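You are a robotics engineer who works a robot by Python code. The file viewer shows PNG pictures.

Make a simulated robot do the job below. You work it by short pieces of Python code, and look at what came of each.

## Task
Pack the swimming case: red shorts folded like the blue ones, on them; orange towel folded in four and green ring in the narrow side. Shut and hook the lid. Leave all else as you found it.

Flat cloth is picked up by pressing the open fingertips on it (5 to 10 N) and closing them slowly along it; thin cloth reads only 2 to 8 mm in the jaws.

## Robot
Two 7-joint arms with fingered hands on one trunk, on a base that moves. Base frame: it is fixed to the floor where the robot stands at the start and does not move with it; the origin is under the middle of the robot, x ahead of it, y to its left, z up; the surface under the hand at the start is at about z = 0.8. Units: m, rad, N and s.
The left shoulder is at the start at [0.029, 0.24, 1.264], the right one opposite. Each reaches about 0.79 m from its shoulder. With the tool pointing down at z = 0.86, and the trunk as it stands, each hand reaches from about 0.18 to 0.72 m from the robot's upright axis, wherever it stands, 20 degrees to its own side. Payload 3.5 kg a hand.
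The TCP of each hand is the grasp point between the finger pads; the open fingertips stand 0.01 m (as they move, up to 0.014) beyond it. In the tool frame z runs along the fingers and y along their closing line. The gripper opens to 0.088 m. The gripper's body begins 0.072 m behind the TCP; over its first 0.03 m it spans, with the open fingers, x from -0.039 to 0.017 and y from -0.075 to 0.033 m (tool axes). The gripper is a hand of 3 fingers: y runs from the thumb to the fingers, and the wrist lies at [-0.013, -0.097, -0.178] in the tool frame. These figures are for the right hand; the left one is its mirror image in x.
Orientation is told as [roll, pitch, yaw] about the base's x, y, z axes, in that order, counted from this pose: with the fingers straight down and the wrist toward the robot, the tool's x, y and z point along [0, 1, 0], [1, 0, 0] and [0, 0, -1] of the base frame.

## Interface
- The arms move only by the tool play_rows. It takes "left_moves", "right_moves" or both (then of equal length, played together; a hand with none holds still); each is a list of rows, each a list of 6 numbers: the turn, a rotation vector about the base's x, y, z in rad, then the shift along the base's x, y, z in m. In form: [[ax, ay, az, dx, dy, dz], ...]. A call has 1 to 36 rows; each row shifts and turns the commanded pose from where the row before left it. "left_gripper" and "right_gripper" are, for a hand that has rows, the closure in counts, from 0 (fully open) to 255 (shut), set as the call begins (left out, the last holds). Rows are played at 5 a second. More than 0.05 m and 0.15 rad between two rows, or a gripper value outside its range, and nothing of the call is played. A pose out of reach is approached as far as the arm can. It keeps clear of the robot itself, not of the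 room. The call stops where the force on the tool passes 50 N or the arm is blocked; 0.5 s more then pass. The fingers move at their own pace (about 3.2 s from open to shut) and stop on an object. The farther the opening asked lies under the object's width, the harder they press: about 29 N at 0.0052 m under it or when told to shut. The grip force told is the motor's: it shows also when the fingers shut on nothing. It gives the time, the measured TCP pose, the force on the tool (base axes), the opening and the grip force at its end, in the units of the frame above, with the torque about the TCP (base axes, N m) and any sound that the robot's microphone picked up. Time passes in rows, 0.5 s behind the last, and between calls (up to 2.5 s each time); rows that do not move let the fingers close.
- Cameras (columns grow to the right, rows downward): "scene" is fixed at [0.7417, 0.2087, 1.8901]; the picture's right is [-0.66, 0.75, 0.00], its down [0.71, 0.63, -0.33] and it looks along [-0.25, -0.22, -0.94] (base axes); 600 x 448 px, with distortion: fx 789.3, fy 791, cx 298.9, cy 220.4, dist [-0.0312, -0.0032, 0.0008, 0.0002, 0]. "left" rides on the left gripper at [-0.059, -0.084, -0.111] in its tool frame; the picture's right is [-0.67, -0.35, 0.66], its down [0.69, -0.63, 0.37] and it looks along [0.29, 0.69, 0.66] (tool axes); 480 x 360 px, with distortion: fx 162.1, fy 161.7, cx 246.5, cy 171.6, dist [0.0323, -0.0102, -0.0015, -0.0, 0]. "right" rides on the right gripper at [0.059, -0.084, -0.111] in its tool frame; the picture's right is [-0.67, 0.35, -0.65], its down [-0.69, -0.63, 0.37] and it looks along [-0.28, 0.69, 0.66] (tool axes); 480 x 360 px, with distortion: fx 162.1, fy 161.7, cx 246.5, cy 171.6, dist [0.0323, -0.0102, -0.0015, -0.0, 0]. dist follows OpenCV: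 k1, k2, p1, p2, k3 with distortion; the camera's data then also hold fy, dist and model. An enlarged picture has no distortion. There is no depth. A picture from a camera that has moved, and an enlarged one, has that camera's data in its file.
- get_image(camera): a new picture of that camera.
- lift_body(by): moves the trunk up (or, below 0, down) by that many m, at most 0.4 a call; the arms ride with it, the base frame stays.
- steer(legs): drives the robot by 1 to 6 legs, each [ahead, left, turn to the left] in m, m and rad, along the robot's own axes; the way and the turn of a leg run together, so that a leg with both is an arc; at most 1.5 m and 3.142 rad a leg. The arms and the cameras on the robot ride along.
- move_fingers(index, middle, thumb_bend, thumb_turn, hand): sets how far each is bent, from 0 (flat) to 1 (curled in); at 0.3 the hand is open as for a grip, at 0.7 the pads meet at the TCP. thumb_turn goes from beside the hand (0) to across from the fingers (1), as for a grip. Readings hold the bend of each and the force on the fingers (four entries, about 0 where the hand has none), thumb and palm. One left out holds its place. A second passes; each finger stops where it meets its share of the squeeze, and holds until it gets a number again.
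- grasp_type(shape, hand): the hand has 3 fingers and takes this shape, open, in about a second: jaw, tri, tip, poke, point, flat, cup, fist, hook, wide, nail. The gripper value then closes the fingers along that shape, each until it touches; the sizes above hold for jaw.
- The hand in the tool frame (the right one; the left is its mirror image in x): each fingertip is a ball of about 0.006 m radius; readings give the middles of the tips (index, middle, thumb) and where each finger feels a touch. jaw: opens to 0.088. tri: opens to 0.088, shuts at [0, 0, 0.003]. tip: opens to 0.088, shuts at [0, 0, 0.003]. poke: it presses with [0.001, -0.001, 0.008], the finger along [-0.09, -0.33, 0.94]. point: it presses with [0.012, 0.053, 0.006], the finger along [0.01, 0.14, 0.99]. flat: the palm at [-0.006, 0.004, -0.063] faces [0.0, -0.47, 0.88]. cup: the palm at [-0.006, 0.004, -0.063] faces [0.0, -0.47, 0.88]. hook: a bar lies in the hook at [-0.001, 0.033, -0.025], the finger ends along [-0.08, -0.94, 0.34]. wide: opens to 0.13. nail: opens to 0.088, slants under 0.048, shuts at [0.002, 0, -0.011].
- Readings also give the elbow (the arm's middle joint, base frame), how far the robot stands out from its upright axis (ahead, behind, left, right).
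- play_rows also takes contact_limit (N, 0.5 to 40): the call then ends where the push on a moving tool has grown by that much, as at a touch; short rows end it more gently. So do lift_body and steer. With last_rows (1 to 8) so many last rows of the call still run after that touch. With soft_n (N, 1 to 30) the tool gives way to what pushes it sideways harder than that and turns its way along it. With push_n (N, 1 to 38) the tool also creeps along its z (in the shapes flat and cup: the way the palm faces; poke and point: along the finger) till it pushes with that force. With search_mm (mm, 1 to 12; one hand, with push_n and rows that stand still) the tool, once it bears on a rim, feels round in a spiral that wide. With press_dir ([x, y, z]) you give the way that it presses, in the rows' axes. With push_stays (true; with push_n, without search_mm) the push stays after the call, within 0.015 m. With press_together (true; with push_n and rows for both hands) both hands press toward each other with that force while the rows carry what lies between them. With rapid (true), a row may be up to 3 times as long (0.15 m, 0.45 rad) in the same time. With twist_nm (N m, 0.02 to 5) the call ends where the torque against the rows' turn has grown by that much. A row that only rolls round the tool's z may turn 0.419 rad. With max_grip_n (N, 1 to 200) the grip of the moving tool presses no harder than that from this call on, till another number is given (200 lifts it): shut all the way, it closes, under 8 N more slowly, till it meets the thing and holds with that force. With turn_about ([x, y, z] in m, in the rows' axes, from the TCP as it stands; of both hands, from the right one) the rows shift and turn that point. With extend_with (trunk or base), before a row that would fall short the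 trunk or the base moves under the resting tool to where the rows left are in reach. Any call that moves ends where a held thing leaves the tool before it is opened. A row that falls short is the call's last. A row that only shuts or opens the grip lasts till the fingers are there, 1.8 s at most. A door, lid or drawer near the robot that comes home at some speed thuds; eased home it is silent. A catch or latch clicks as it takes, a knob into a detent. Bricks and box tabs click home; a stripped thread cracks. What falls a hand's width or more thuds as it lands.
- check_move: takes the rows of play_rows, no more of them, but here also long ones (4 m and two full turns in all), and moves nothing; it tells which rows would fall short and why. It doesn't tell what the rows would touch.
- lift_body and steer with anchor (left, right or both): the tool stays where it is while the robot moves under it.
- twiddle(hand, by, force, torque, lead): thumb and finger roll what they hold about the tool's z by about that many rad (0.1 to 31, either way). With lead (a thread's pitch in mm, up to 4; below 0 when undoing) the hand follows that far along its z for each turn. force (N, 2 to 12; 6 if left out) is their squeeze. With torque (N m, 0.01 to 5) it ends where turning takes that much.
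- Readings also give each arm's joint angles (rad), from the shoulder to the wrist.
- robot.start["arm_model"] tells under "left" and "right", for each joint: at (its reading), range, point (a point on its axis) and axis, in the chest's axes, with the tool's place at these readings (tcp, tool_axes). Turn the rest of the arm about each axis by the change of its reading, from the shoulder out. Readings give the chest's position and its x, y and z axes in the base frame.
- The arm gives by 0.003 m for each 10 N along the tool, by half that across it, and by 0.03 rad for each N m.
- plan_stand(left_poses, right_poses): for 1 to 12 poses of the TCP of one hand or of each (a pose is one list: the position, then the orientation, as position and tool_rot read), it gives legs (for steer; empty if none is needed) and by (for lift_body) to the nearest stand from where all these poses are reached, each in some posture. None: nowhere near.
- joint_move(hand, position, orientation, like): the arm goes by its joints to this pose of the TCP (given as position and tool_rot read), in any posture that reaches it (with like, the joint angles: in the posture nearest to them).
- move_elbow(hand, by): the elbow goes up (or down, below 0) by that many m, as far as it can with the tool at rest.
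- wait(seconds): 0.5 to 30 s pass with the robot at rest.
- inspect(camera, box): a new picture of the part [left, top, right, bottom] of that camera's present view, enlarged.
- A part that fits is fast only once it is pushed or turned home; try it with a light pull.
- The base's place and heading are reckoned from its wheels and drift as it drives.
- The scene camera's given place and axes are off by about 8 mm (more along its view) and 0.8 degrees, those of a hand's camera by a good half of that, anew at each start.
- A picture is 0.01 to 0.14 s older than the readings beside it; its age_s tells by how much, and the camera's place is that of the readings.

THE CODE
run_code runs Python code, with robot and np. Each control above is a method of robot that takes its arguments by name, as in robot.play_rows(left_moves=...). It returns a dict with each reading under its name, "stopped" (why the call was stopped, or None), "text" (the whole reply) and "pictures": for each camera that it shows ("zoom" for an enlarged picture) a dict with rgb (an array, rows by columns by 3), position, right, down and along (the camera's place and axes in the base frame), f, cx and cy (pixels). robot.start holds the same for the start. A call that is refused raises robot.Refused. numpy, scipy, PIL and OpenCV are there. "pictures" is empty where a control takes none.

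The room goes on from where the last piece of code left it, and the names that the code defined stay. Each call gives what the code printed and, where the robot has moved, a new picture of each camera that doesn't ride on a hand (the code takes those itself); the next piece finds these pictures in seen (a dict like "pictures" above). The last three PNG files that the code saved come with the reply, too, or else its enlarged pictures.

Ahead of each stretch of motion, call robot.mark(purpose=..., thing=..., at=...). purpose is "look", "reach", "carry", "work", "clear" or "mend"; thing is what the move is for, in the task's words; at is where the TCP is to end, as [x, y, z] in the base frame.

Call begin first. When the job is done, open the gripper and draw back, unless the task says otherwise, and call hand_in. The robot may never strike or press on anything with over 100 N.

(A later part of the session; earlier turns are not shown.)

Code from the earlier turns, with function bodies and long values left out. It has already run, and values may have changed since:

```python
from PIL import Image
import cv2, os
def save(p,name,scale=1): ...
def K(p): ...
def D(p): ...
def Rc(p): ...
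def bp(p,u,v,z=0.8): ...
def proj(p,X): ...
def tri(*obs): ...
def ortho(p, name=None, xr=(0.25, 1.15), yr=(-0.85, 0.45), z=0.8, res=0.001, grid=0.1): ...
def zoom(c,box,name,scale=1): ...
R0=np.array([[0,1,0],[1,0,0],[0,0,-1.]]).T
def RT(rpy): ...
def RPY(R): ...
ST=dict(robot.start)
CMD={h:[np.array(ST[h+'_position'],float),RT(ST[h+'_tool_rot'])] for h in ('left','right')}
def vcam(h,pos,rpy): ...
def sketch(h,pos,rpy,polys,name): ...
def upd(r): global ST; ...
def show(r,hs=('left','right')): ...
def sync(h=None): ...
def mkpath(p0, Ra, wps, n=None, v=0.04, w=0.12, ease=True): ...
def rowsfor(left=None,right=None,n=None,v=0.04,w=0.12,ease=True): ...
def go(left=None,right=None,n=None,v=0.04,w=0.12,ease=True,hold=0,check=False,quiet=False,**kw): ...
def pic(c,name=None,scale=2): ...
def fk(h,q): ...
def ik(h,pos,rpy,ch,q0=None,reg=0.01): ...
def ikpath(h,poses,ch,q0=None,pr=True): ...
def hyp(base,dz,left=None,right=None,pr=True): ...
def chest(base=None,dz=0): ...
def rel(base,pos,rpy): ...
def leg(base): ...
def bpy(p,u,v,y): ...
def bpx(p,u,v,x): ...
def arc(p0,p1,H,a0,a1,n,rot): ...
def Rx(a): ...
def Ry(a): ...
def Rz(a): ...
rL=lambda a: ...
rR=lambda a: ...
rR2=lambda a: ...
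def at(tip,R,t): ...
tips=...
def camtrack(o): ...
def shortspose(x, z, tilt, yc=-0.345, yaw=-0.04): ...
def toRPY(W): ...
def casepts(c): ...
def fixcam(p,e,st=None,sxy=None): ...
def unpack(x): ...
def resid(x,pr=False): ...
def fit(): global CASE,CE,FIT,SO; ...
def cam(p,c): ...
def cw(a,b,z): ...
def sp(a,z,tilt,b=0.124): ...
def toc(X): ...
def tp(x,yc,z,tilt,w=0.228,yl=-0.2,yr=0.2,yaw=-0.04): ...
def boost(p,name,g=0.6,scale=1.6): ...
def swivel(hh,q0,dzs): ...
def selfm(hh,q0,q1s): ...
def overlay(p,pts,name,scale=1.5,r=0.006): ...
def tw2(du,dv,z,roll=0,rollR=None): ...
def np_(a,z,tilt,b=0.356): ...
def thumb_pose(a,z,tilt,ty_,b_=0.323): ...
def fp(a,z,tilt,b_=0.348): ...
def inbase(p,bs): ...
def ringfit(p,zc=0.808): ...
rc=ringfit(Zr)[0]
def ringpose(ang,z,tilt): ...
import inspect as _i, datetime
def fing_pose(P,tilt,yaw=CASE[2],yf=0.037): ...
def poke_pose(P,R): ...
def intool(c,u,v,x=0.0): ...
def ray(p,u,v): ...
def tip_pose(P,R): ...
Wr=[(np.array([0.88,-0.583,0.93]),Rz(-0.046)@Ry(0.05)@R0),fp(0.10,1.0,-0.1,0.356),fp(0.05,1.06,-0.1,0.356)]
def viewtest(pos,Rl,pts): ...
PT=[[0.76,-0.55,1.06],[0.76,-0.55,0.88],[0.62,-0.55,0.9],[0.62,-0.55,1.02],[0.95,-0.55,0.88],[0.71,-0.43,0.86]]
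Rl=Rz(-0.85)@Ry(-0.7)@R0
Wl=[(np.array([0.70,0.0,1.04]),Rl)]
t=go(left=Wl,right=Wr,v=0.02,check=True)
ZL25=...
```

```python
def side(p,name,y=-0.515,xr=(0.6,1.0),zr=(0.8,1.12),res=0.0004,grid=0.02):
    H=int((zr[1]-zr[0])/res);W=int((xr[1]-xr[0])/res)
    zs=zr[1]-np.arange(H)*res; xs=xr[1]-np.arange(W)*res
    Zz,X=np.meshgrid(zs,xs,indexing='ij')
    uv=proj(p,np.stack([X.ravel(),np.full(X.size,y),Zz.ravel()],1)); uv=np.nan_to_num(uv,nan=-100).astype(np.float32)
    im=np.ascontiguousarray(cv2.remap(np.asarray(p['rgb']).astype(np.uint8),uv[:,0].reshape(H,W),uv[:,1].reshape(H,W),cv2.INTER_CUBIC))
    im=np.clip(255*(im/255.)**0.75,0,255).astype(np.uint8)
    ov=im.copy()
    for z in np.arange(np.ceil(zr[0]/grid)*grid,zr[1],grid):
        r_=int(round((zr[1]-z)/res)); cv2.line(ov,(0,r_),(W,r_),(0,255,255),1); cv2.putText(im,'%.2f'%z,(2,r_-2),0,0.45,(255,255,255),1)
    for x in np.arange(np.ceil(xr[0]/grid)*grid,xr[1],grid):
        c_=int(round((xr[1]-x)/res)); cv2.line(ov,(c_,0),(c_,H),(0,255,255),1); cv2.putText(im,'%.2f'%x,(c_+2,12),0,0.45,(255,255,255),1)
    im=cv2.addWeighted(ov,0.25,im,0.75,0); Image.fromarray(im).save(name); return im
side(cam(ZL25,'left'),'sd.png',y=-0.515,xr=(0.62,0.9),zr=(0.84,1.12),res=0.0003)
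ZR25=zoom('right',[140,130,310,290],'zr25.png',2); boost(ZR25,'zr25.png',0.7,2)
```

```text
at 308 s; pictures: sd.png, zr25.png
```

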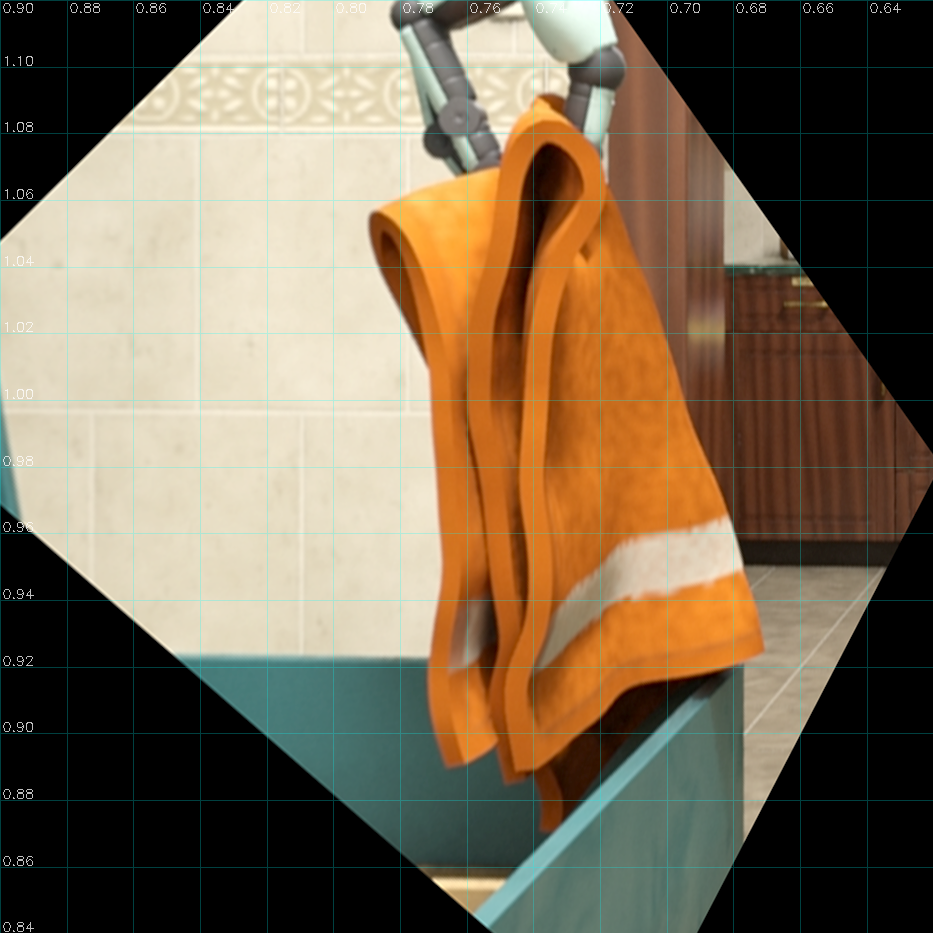

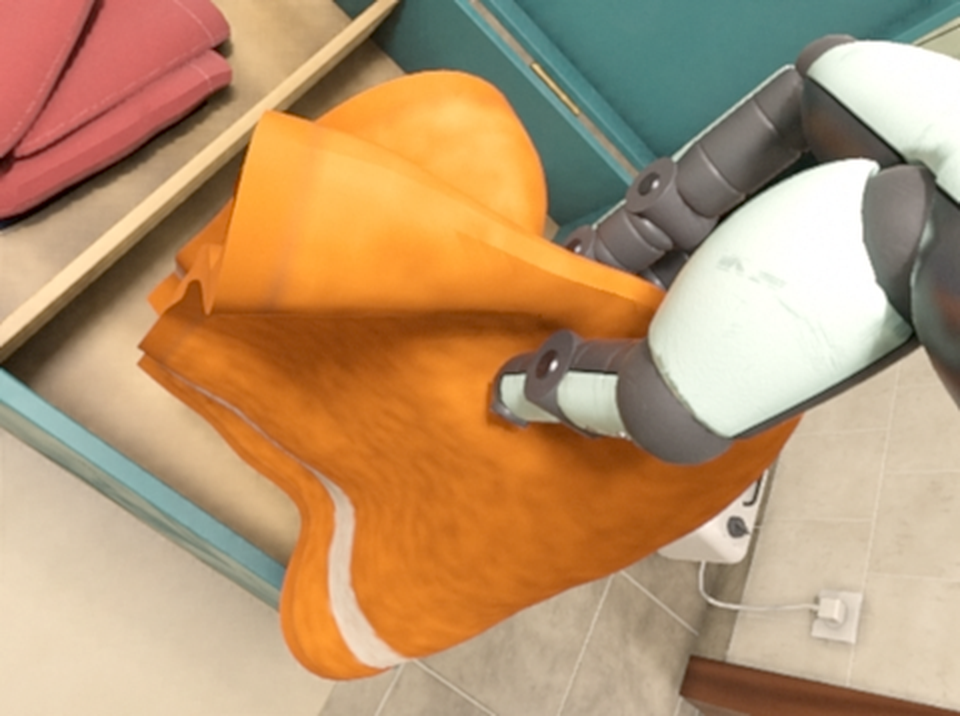

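```python
bb=0.362
Wo=[fp(0.02,1.095,-0.1,bb),fp(-0.04,1.095,-0.12,bb),fp(-0.065,1.055,-0.15,bb),fp(-0.06,1.015,-0.15,bb)]
Wi=[fp(0.01,1.015,-0.15,bb),fp(0.07,1.005,-0.22,bb),fp(0.115,0.975,-0.25,bb)]
Wj=[fp(0.145,0.925,-0.25,bb),fp(0.167,0.885,-0.2,bb),fp(0.192,0.855,-0.1,bb),fp(0.214,0.838,0.05,bb)]
t=go(right=Wo+Wi+Wj,v=0.03,check=True)
if 'every row' in t:
    r=go(right=Wo,v=0.02,hold=1)
    def lz(P,name,hw=60):
        L=pic('left'); uv=proj(cam(L,'left'),[P])[0]
        u=int(np.clip(uv[0],hw,480-hw)); v=int(np.clip(uv[1],hw*0.75,360-hw*0.75))
        return zoom('left',[u-hw,int(v-hw*0.75),u+hw,int(v+hw*0.75)],name,2)
    ZL26=lz([0.66,-0.57,0.93],'a.png')
    side(cam(ZL26,'left'),'a.png',y=-0.515,xr=(0.55,0.85),zr=(0.78,1.08),res=0.0004)
```

```text
every row is in reach
right fingertips at the last pose, as now bent (base frame): [[0.925, -0.588, 0.834], [0.923, -0.602, 0.833], [0.907, -0.592, 0.832]]
t 310.7 stopped None
right pos [0.6532, -0.5799, 1.012] rot [-0.004, 0.147, -0.049] F [-0.9, 0.6, 0.9] w 0.0 g 28.8 ff [0.0, 0.0, 0.0, 0.0, 0.1, 0.1]
right joints allow a turn about the tool's z of [1.047, -1.745]
at 311 s; pictures: scene, a.png
```

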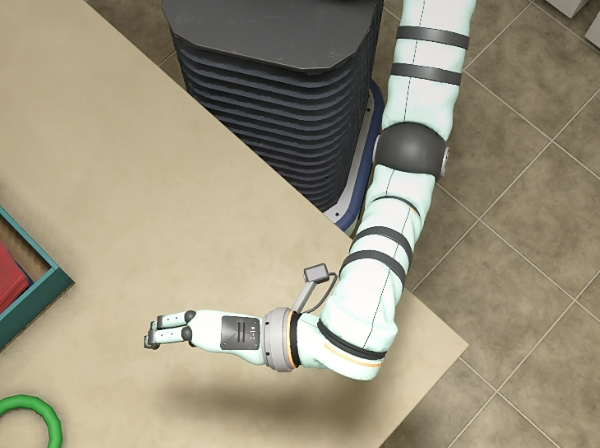

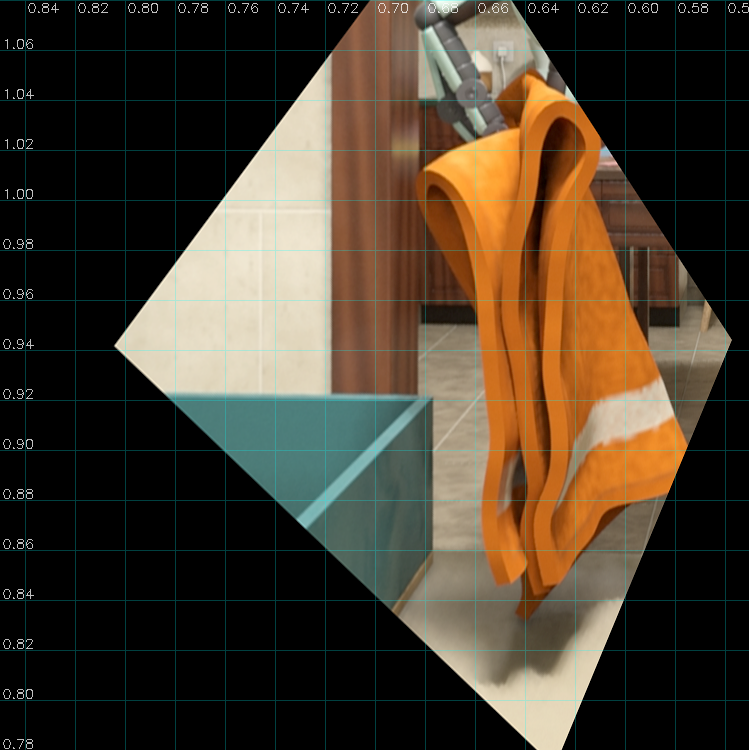

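```python
robot.mark(purpose='carry',thing='orange towel',at=list(Wj[-1][0]))
r=go(right=Wi+[Wj[0]],v=0.02)
ZL27=lz([0.79,-0.56,0.92],'a.png',56)
side(cam(ZL27,'left'),'a.png',y=-0.52,xr=(0.64,0.96),zr=(0.80,1.04),res=0.0004)
B27=pic('right','b27.png')
```

```text
t 314.3 stopped None
right pos [0.8582, -0.5899, 0.9216] rot [-0.002, 0.25, -0.049] F [-0.7, 1.0, 1.2] w 0.0 g 28.9 ff [0.0, 0.0, 0.0, 0.1, 0.0, 0.0]
right joints allow a turn about the tool's z of [1.745, -1.222]
at 315 s; pictures: scene, a.png, b27.png
```

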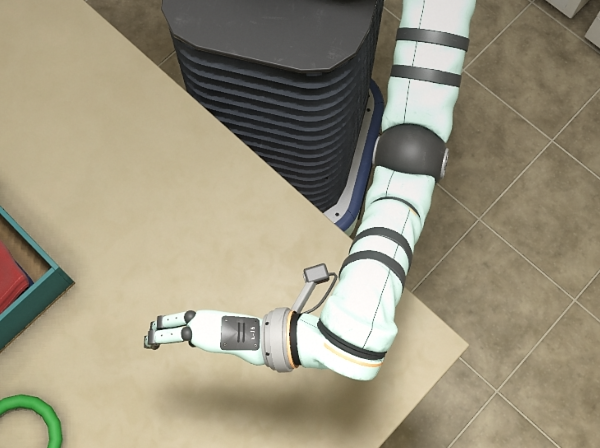

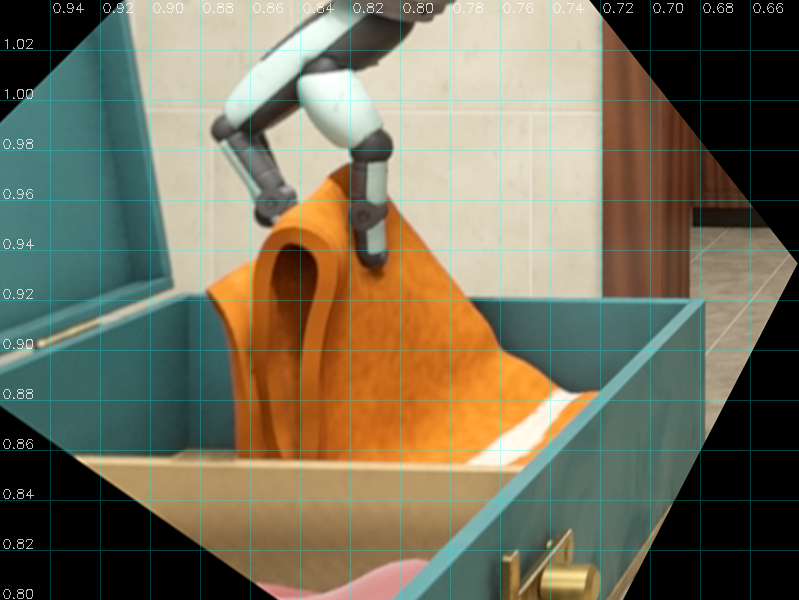

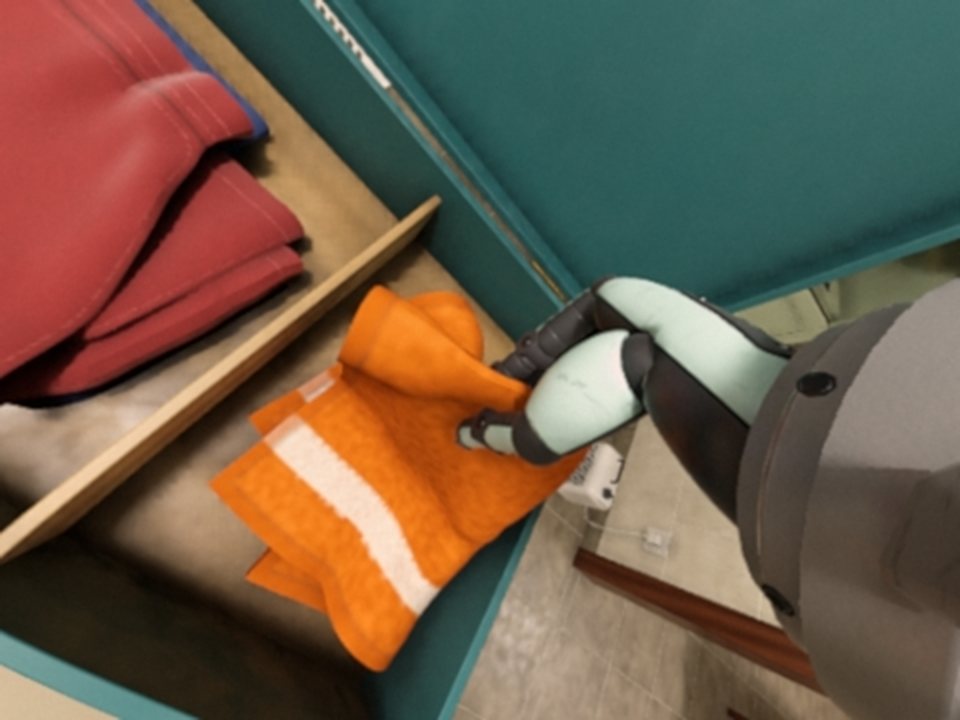

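```python
c=cam(B27,'right'); print(np.round(c['position'],3))
o=ortho(c,'o27.png',xr=(0.68,1.0),yr=(-0.70,-0.46),z=0.817,res=0.0004,grid=0.02)
for nm,(u,v) in dict(l1=(210,483),l3=(250,417),l4=(247,578),right=(378,670)).items():
    print(nm,[np.round(bp(c,u/2,v/2,z),3).tolist() for z in (0.81,0.82,0.835)])
Z27=zoom('right',[80,130,310,350],'z27.png',2)
```

```text
[ 0.799 -0.525  1.056]
l1 [[0.762, -0.524, 0.81], [0.763, -0.524, 0.82], [0.766, -0.525, 0.835]]
l3 [[0.798, -0.515, 0.81], [0.798, -0.515, 0.82], [0.798, -0.516, 0.835]]
l4 [[0.733, -0.572, 0.81], [0.736, -0.57, 0.82], [0.74, -0.567, 0.835]]
right [[0.72, -0.672, 0.81], [0.724, -0.666, 0.82], [0.728, -0.657, 0.835]]
at 315 s; pictures: o27.png, z27.png
```

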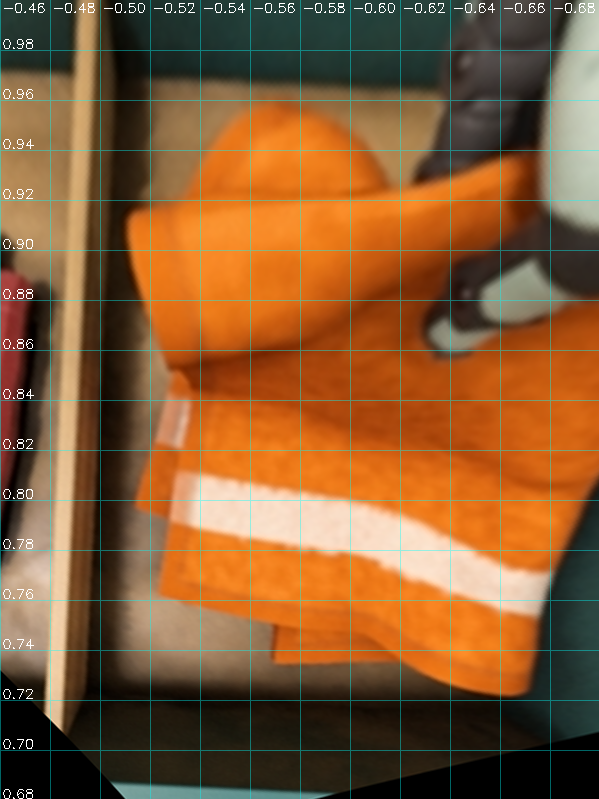

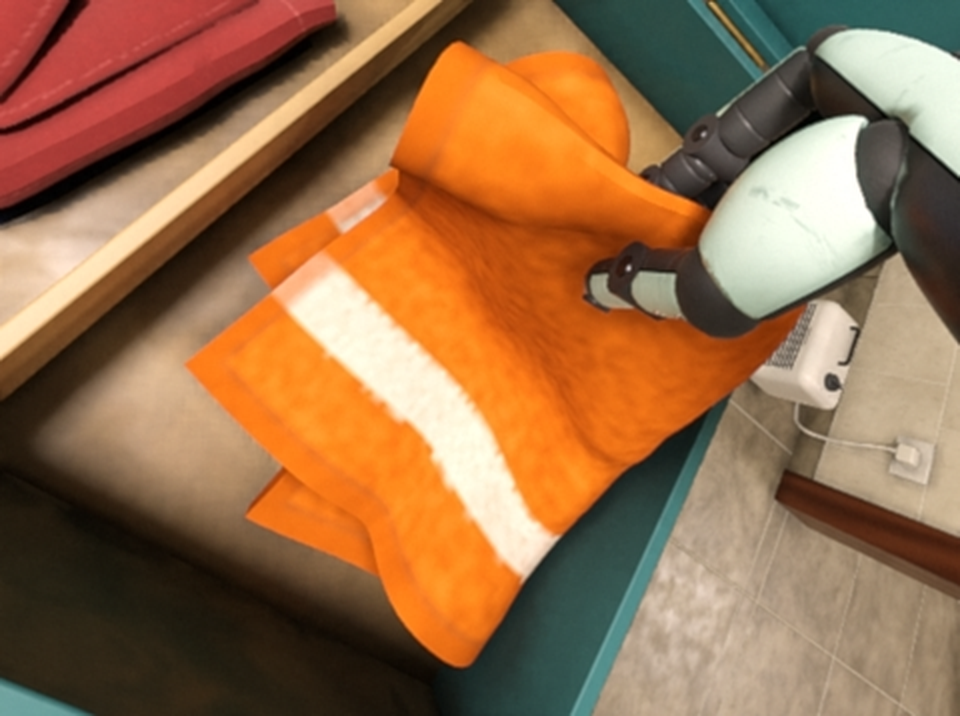

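```python
print(ST['right_position'],ST['right_tool_rot'],ST['t'])
Wk=[fp(0.170,0.888,-0.2,0.361),fp(0.192,0.858,-0.1,0.36),fp(0.207,0.838,0.02,0.359)]
t=go(right=Wk,v=0.014,check=True)
if 'every row' in t:
    r=go(right=Wk,v=0.014,hold=1)
    B28=pic('right','b28.png')
    ZL28=lz([0.88,-0.56,0.88],'a.png',44)
    side(cam(ZL28,'left'),'a.png',y=-0.55,xr=(0.72,1.04),zr=(0.80,1.0),res=0.0004)
```

```text
[0.8582, -0.5899, 0.9216] [-0.002, 0.25, -0.049] 314.3
every row is in reach
right fingertips at the last pose, as now bent (base frame): [[0.918, -0.584, 0.833], [0.916, -0.598, 0.832], [0.899, -0.588, 0.832]]
t 316.9 stopped None
right pos [0.9193, -0.5892, 0.8354] rot [0.0, -0.017, -0.052] F [-1.7, -1.3, 3.9] w 0.0 g 29.2 ff [0.1, 0.1, 0.0, 0.0, 0.1, 0.0]
right joints allow a turn about the tool's z of [1.396, 0.0]
at 317 s; pictures: scene, b28.png, a.png
```

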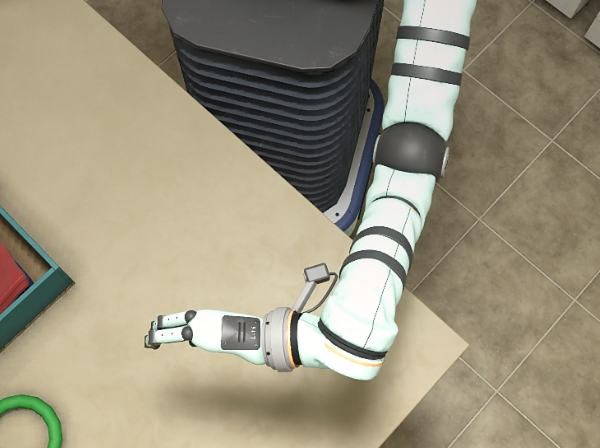

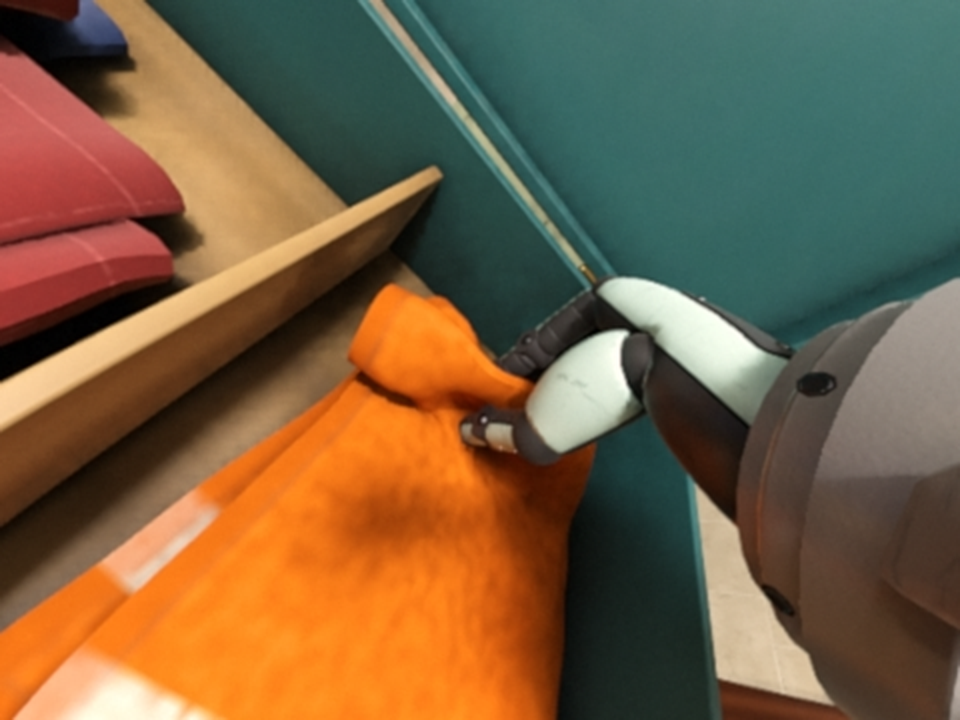

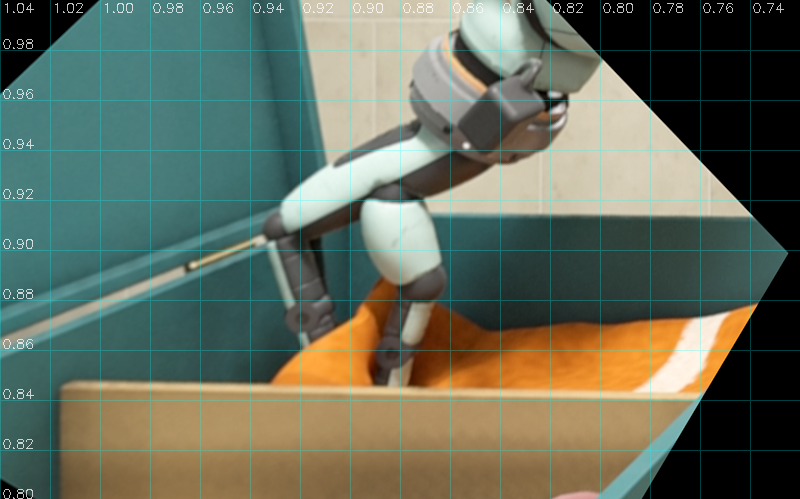

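```python
robot.mark(purpose='clear',thing='orange towel',at=[0.80,-0.59,0.94])
r=go(right=[fp(0.212,0.84,0.08,0.352)],n=3)
r=go(right=[fp(0.208,0.841,0.14,0.352)],n=7,right_gripper=140)
W=[fp(0.216,0.888,0.14,0.352),fp(0.17,0.935,0.0,0.362),(np.array([0.80,-0.595,0.945]),Rz(-0.1)@Ry(0.25)@R0)]
t=go(right=W,check=True,v=0.025)
if 'every row' in t: r=go(right=W,v=0.025,hold=1)
B29=pic('right','b29.png')
Z29=zoom('right',[110,110,330,320],'z29.png',2)
o=ortho(cam(Z29,'right'),'o29.png',xr=(0.68,1.0),yr=(-0.70,-0.46),z=0.82,res=0.0004,grid=0.02)
```

```text
t 317.9 stopped None
right pos [0.9256, -0.5823, 0.8376] rot [-0.004, -0.079, -0.047] F [-1.3, 0.2, 1.7] w 0.0 g 28.9 ff [0.1, 0.0, 0.0, 0.0, 0.0, 0.1]
right joints allow a turn about the tool's z of [1.396, 0.0]
t 319.7 stopped None
right pos [0.9214, -0.5827, 0.8387] rot [0.002, -0.141, -0.049] F [0.6, 0.0, 0.6] w 0.0238 g 3.3 ff [0.0, 0.0, 0.0, 0.0, 0.0, 0.1]
right joints allow a turn about the tool's z of [1.571, -1.222]
every row is in reach
right fingertips at the last pose, as now bent (base frame): [[0.816, -0.592, 0.937], [0.815, -0.606, 0.937], [0.789, -0.593, 0.945]]
t 322.6 stopped None
right pos [0.801, -0.5947, 0.9426] rot [0.0, 0.253, -0.105] F [1.7, 0.9, 1.9] w 0.0384 g 0.1 ff [0.0, 0.0, 0.1, 0.0, 0.0, 0.0]
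right joints allow a turn about the tool's z of [1.92, -1.047]
at 323 s; pictures: scene, b29.png, z29.png, o29.png
```

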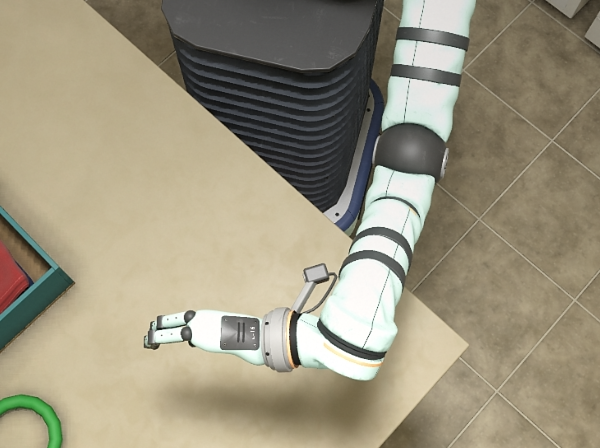

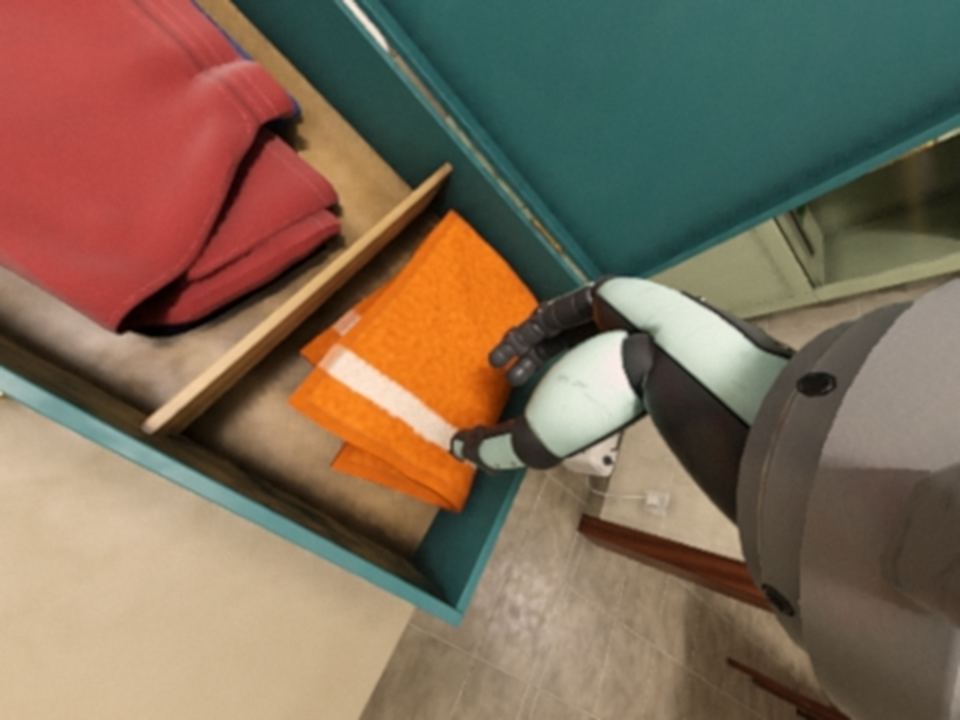

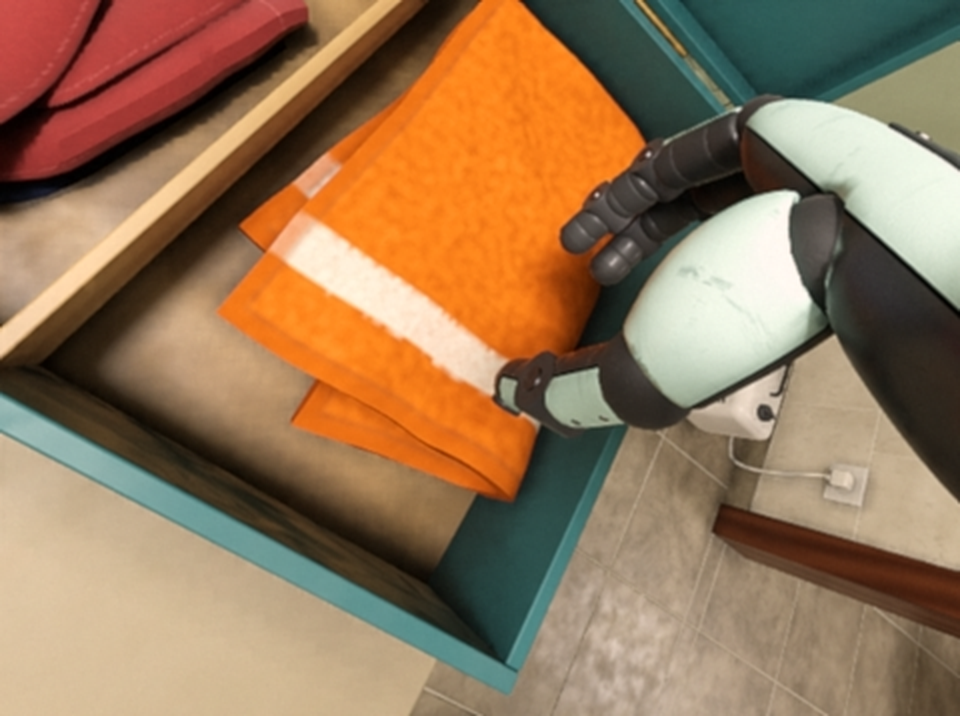

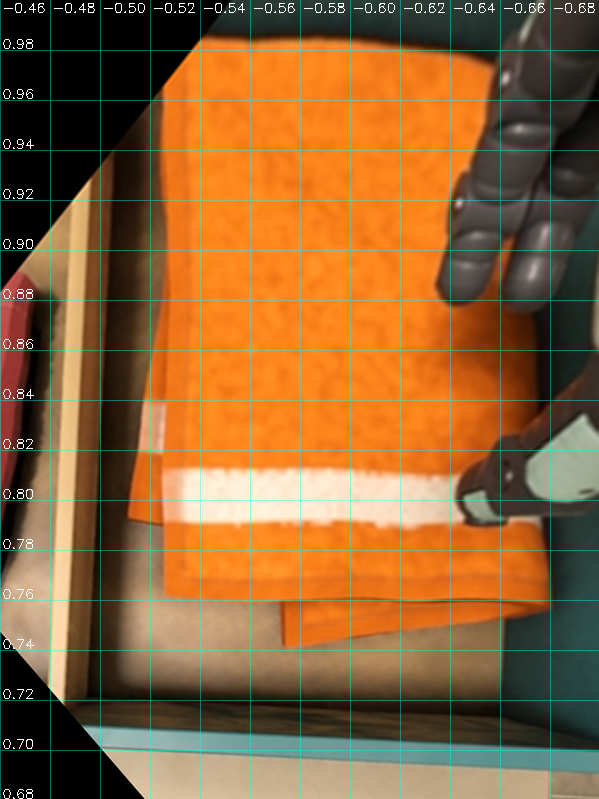

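```python
TI=np.array([0.0018,0.001,0.0027])
for yw,ln in ((1.0,0.12),(0.85,0.2)):
    Rk=Ry(ln)@Rz(yw)@R0
    W=[tip_pose([0.755,-0.586,0.885],Rk),tip_pose([0.749,-0.584,0.828],Rk)]
    t=go(right=W+[tip_pose([0.749,-0.584,0.812],Rk),tip_pose([0.747,-0.539,0.812],Rk)],check=True,v=0.02)
    if 'every row' in t: break
print(yw,ln)
if 'every row' in t:
    robot.mark(purpose='mend',thing='orange towel',at=[0.747,-0.539,0.818])
    r=upd(robot.grasp_type(shape='poke',hand='right'))
    r=go(right=W,v=0.02,hold=1); print(tips('right'),ST['right_fingertips'],ST['right_elbow'])
    B30=pic('right','b30.png'); Z30=zoom('right',[170,110,330,290],'z30.png',2)
```

```text
every row is in reach
right fingertips at the last pose, as now bent (base frame): [[0.759, -0.517, 0.808], [0.77, -0.525, 0.807], [0.735, -0.564, 0.811]]
1.0 0.12
t 327.6 stopped None
right pos [0.7511, -0.5862, 0.8283] rot [0.103, 0.066, 1.002] F [-0.9, 0.7, 1.3] w 0.0 g 0.0 ff [0.0, 0.0, 0.0, 0.1, 0.0, 0.0]
right joints allow a turn about the tool's z of [0.175, -1.571]
[[ 0.7495 -0.5852  0.8278]
 [ 0.7611 -0.5928  0.8673]
 [ 0.7494 -0.5857  0.8629]] [[0.0018, 0.0, 0.0007], [-0.0079, -0.0028, -0.0399], [0.0052, -0.0028, -0.0341]] [0.518, -0.734, 1.2]
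at 328 s; pictures: scene, b30.png, z30.png
```

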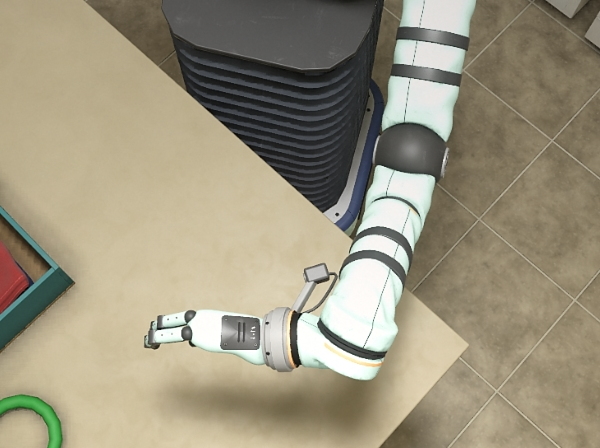

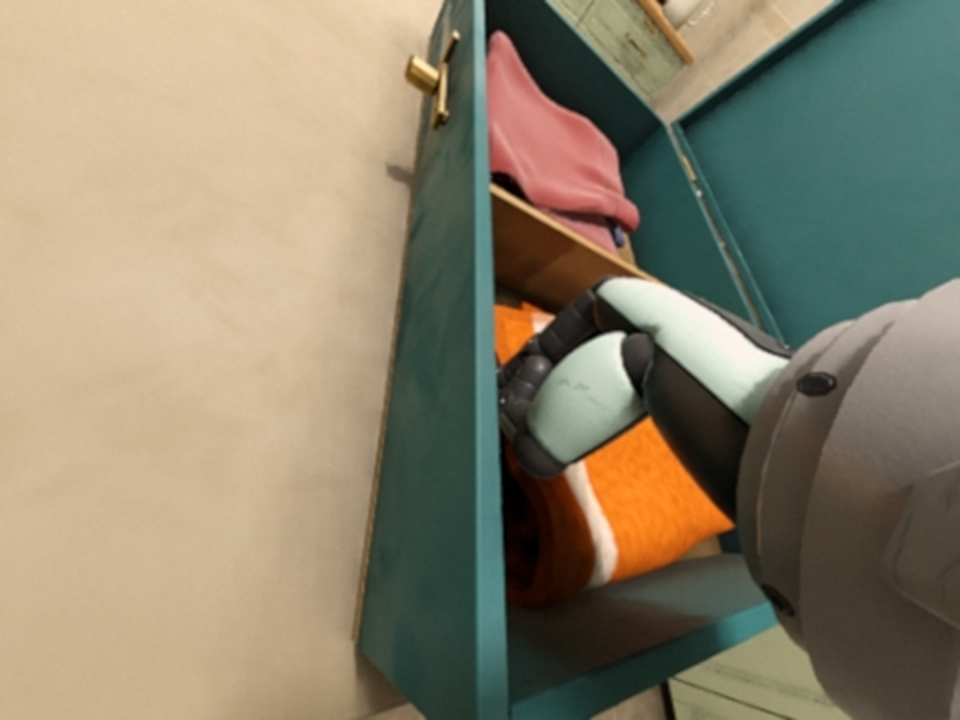

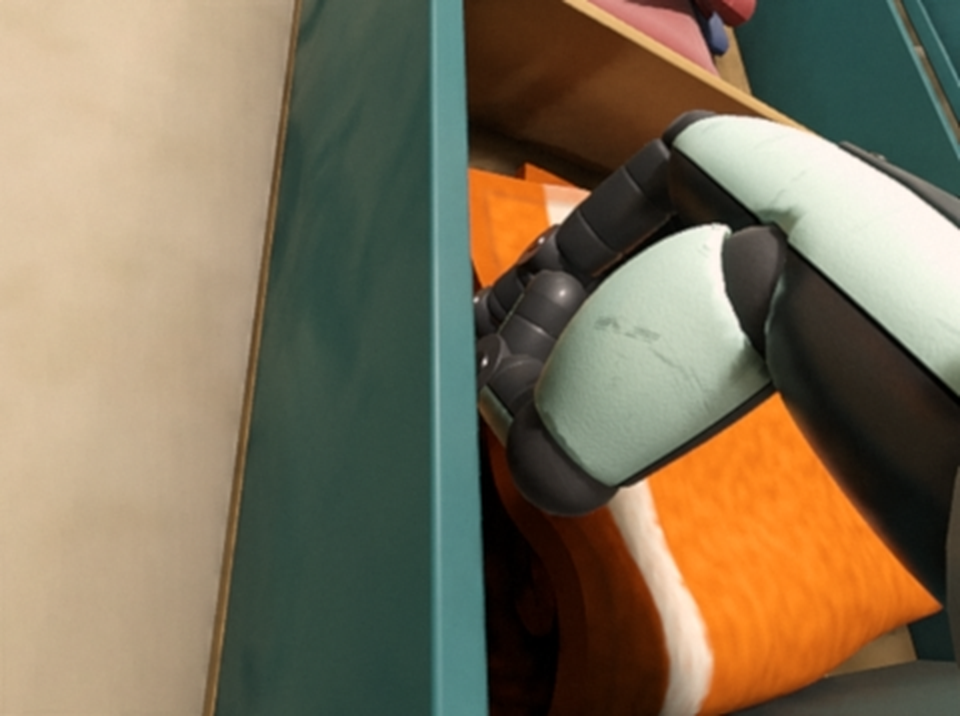

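```python
TI=np.array(ST['right_fingertips'][0])
r=go(right=[tip_pose([0.749,-0.584,0.810],Rk)],n=5,ease=False,contact_limit=5)
print(tips('right'))
P,Rq=CMD['right']
W=[(P+np.array([-0.001,0.045,0]),Rq)]
r=go(right=W,n=8,push_n=4,press_dir=[0,0,-1])
print(tips('right'),ST['right_bend'])
B31=pic('right','b31.png')
Rv=Ry(0.25)@Rz(0.25)@R0
P,Rq=CMD['right']
W=[(P+np.array([0,0,0.035]),Rq),(np.array([0.79,-0.575,0.94]),Rv)]
t=go(right=W,check=True,v=0.025)
if 'every row' in t:
    robot.mark(purpose='clear',thing='orange towel',at=[0.79,-0.575,0.94])
    r=go(right=W,v=0.025,hold=1)
    B32=pic('right')
    Z32=zoom('right',[130,90,350,300],'z32.png',2)
    o=ortho(cam(Z32,'right'),'o32.png',xr=(0.68,1.0),yr=(-0.70,-0.46),z=0.82,res=0.0004,grid=0.02)
```

```text
t 329.1 stopped stopped in row 5 (right hand): the force on the tool changed by as much as was asked; the commanded pose now lies on the row's line, as far along as the tool got
right pos [0.7518, -0.5849, 0.8176] rot [0.103, 0.066, 1.002] F [-1.3, 0.3, 3.5] w 0.0 g 0.0 ff [0.0, 0.0, 0.0, 0.0, 0.1, 0.0]
right joints allow a turn about the tool's z of [0.349, -3.84]
stopped in row 5 (right hand) the force on the tool changed by as much as was asked; the commanded pose now lies on the row's line, as far along as the tool got
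[[ 0.7493 -0.5845  0.8158]
 [ 0.7618 -0.5915  0.8566]
 [ 0.7501 -0.5844  0.8522]]
t 331.2 stopped None
right pos [0.7507, -0.5406, 0.8182] rot [0.101, 0.066, 1.002] F [-0.3, -2.0, 4.5] w 0.0 g 0.2 ff [0.0, 0.0, 0.1, 0.0, 0.1, 0.1]
right joints allow a turn about the tool's z of [0.175, -3.84]
[[ 0.7492 -0.5382  0.8151]
 [ 0.7606 -0.5472  0.8572]
 [ 0.749  -0.5401  0.8528]] [0.7, 0.93, 1.0, 1.0]
every row is in reach
right fingertips at the last pose, as now bent (base frame): [[0.791, -0.572, 0.936], [0.799, -0.583, 0.978], [0.794, -0.571, 0.973]]
t 333.4 stopped None
right pos [0.7908, -0.5754, 0.939] rot [0.061, 0.239, 0.257] F [-1.7, 0.0, 0.9] w 0.0 g 0.1 ff [0.0, 0.0, 0.1, 0.0, 0.0, 0.1]
right joints allow a turn about the tool's z of [2.094, -1.571]
at 333 s; pictures: scene, b31.png, z32.png, o32.png
```

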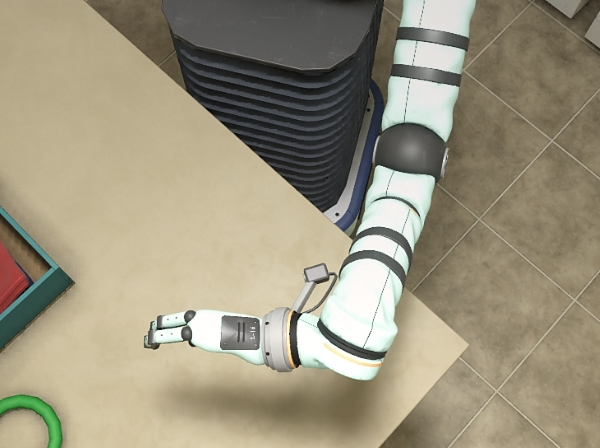

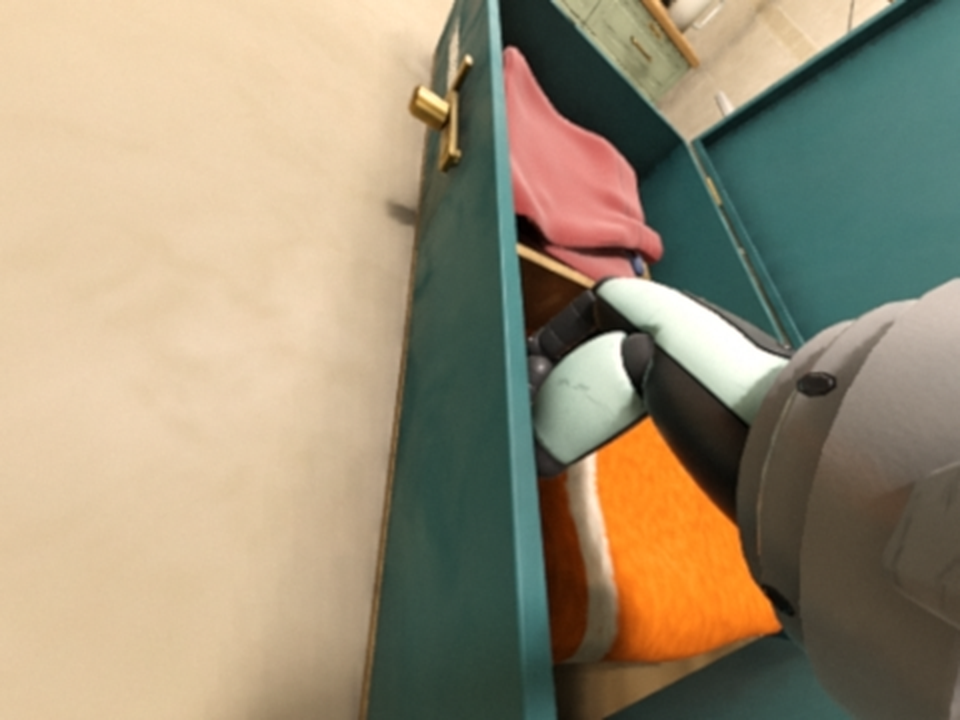

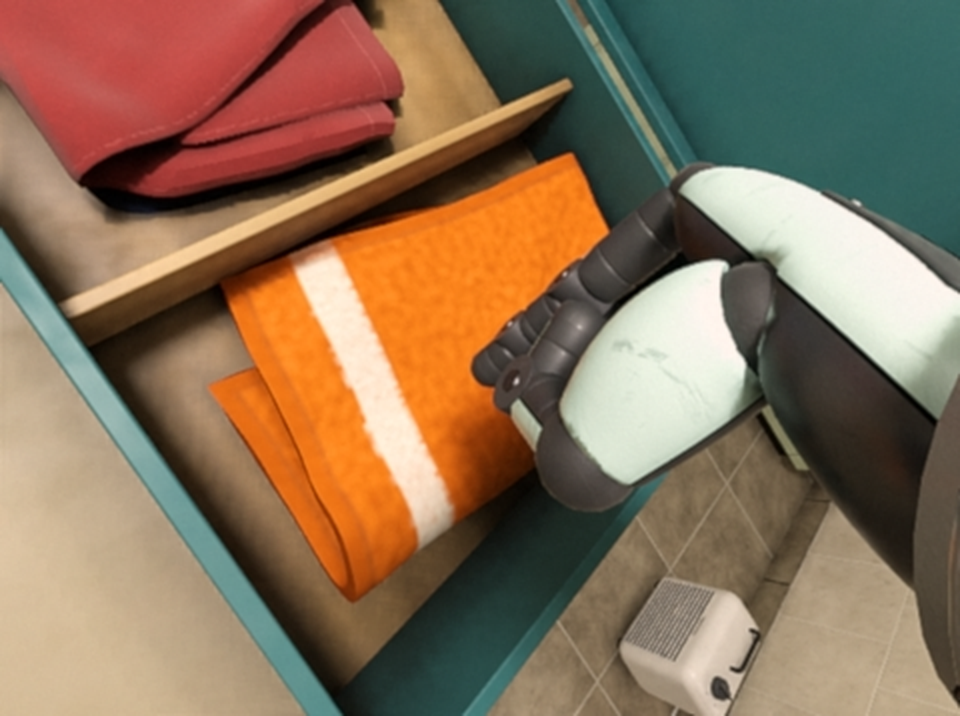

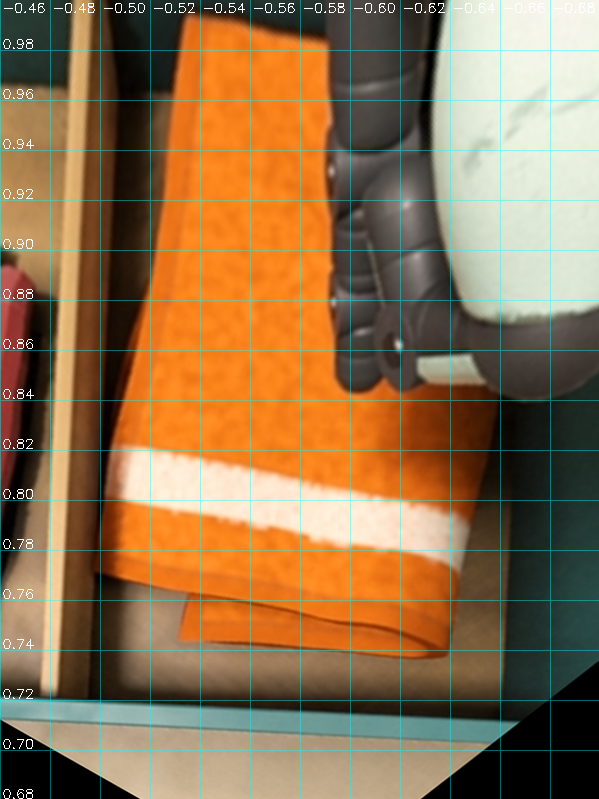

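```python
S=pic('scene'); L=pic('left')
cs=cam(S,'scene'); cl=cam(L,'left')
an=np.linspace(0,2*np.pi,24,endpoint=False)
ringpts=np.stack([rc[0]+rc[2]*np.cos(an),rc[1]+rc[2]*np.sin(an),np.full(24,0.8085)],1)
uv=proj(cl,[[rc[0],rc[1],0.808]])[0]
ZRl=zoom('left',[int(uv[0]-40),int(uv[1]-30),int(uv[0]+40),int(uv[1]+30)],'a.png',2)
ortho(cam(ZRl,'left'),'a.png',xr=(0.84,1.02),yr=(-0.21,-0.03),z=0.8085,res=0.0003,grid=0.02)
ZRs=zoom('scene',[0,360,110,448],'b.png',1)
ortho(cam(ZRs,'scene'),'b.png',xr=(0.84,1.02),yr=(-0.21,-0.03),z=0.8085,res=0.0003,grid=0.02)
Wl=[(np.array([0.64,0.10,1.04]),Rz(-0.8)@Ry(-0.7)@R0)]
for ang,tl in ((0.2,0.1),(0.2,0.15),(0.2,0.2),(0.2,0.25),(0.2,0.3)):
    W=[(np.array([0.80,-0.42,0.985]),Rz(0.25)@Ry(-0.05)@R0),(np.array([0.85,-0.19,0.95]),Rz(ang)@Ry(-tl)@R0),ringpose(ang,0.87,tl),ringpose(ang,0.812,tl)]
    print(ang,tl,end=' '); t=robot.check_move(**{h+'_moves':x[0] for h,x in rowsfor(Wl,W,None,0.04).items()})['text']; print(t.split('\n')[0][:200])
```

```text
0.2 0.1 every row is in reach
0.2 0.15 every row is in reach
0.2 0.2 every row is in reach
0.2 0.25 every row is in reach
0.2 0.3 every row is in reach
at 333 s; pictures: scene, a.png, b.png
```

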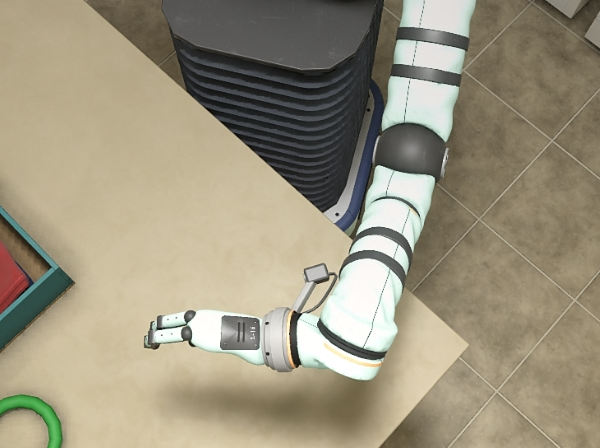

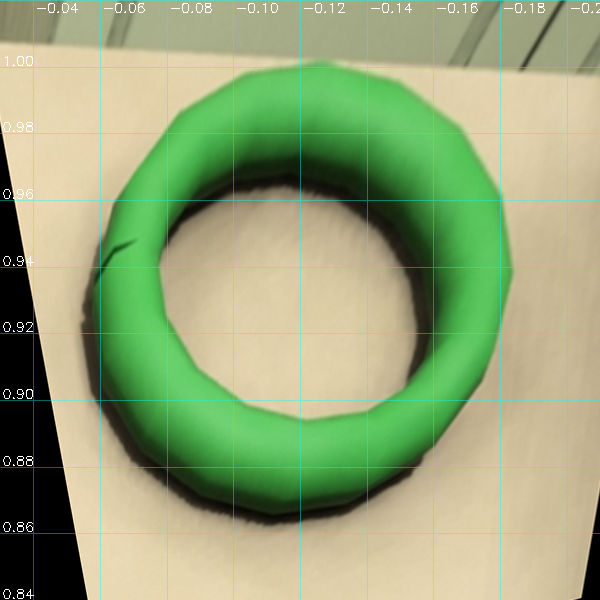

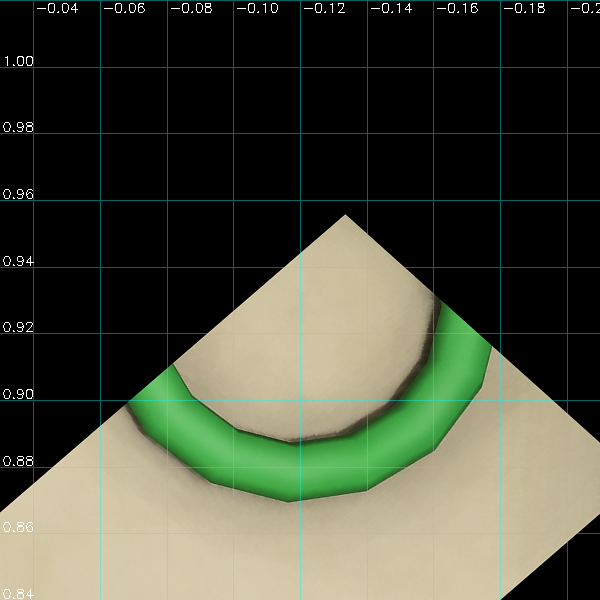

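```python
ang,tl=0.2,0.1
robot.mark(purpose='reach',thing='green ring',at=list(ringpose(ang,0.813,tl)[0]))
r=upd(robot.grasp_type(shape='jaw',hand='right'))
W=[(np.array([0.80,-0.42,0.985]),Rz(0.25)@Ry(-0.05)@R0),(np.array([0.85,-0.19,0.95]),Rz(ang)@Ry(-tl)@R0),ringpose(ang,0.885,tl),ringpose(ang,0.85,tl)]
t=go(left=Wl,right=W,v=0.04,check=True)
if 'every row' in t:
    r=go(left=Wl,right=W,v=0.04,right_gripper=135,hold=1); print(tips('right'),r['right_elbow'])
    B33=pic('right','b33.png')
    ortho(cam(B33,'right'),'b.png',xr=(0.84,1.02),yr=(-0.21,-0.03),z=0.8085,res=0.0003,grid=0.02)
```

```text
every row is in reach
left fingertips at the last pose, as now bent (base frame): [[0.65, 0.084, 1.053], [0.66, 0.093, 1.052], [0.627, 0.114, 1.022]]
right fingertips at the last pose, as now bent (base frame): [[0.928, -0.116, 0.852], [0.929, -0.129, 0.851], [0.834, -0.139, 0.842]]
t 338.6 stopped None
left pos [0.6401, 0.1012, 1.0398] rot [-0.007, -0.7, -0.799] F [0.3, -0.2, 2.1] w 0.037 g 0.0 ff [0.0, 0.1, 0.1, 0.1, 0.0, 0.0]
right pos [0.8815, -0.1274, 0.8483] rot [-0.002, -0.1, 0.204] F [-1.1, 1.1, 1.6] w 0.0413 g 0.0 ff [0.0, 0.1, 0.1, 0.1, 0.0, 0.0]
left joints allow a turn about the tool's z of [0.873, -2.443]
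right joints allow a turn about the tool's z of [0.175, -0.524]
[[ 0.906  -0.117   0.848 ]
 [ 0.909  -0.131   0.8478]
 [ 0.8557 -0.132   0.8423]] [0.599, -0.381, 1.106]
at 339 s; pictures: scene, b33.png, b.png
```

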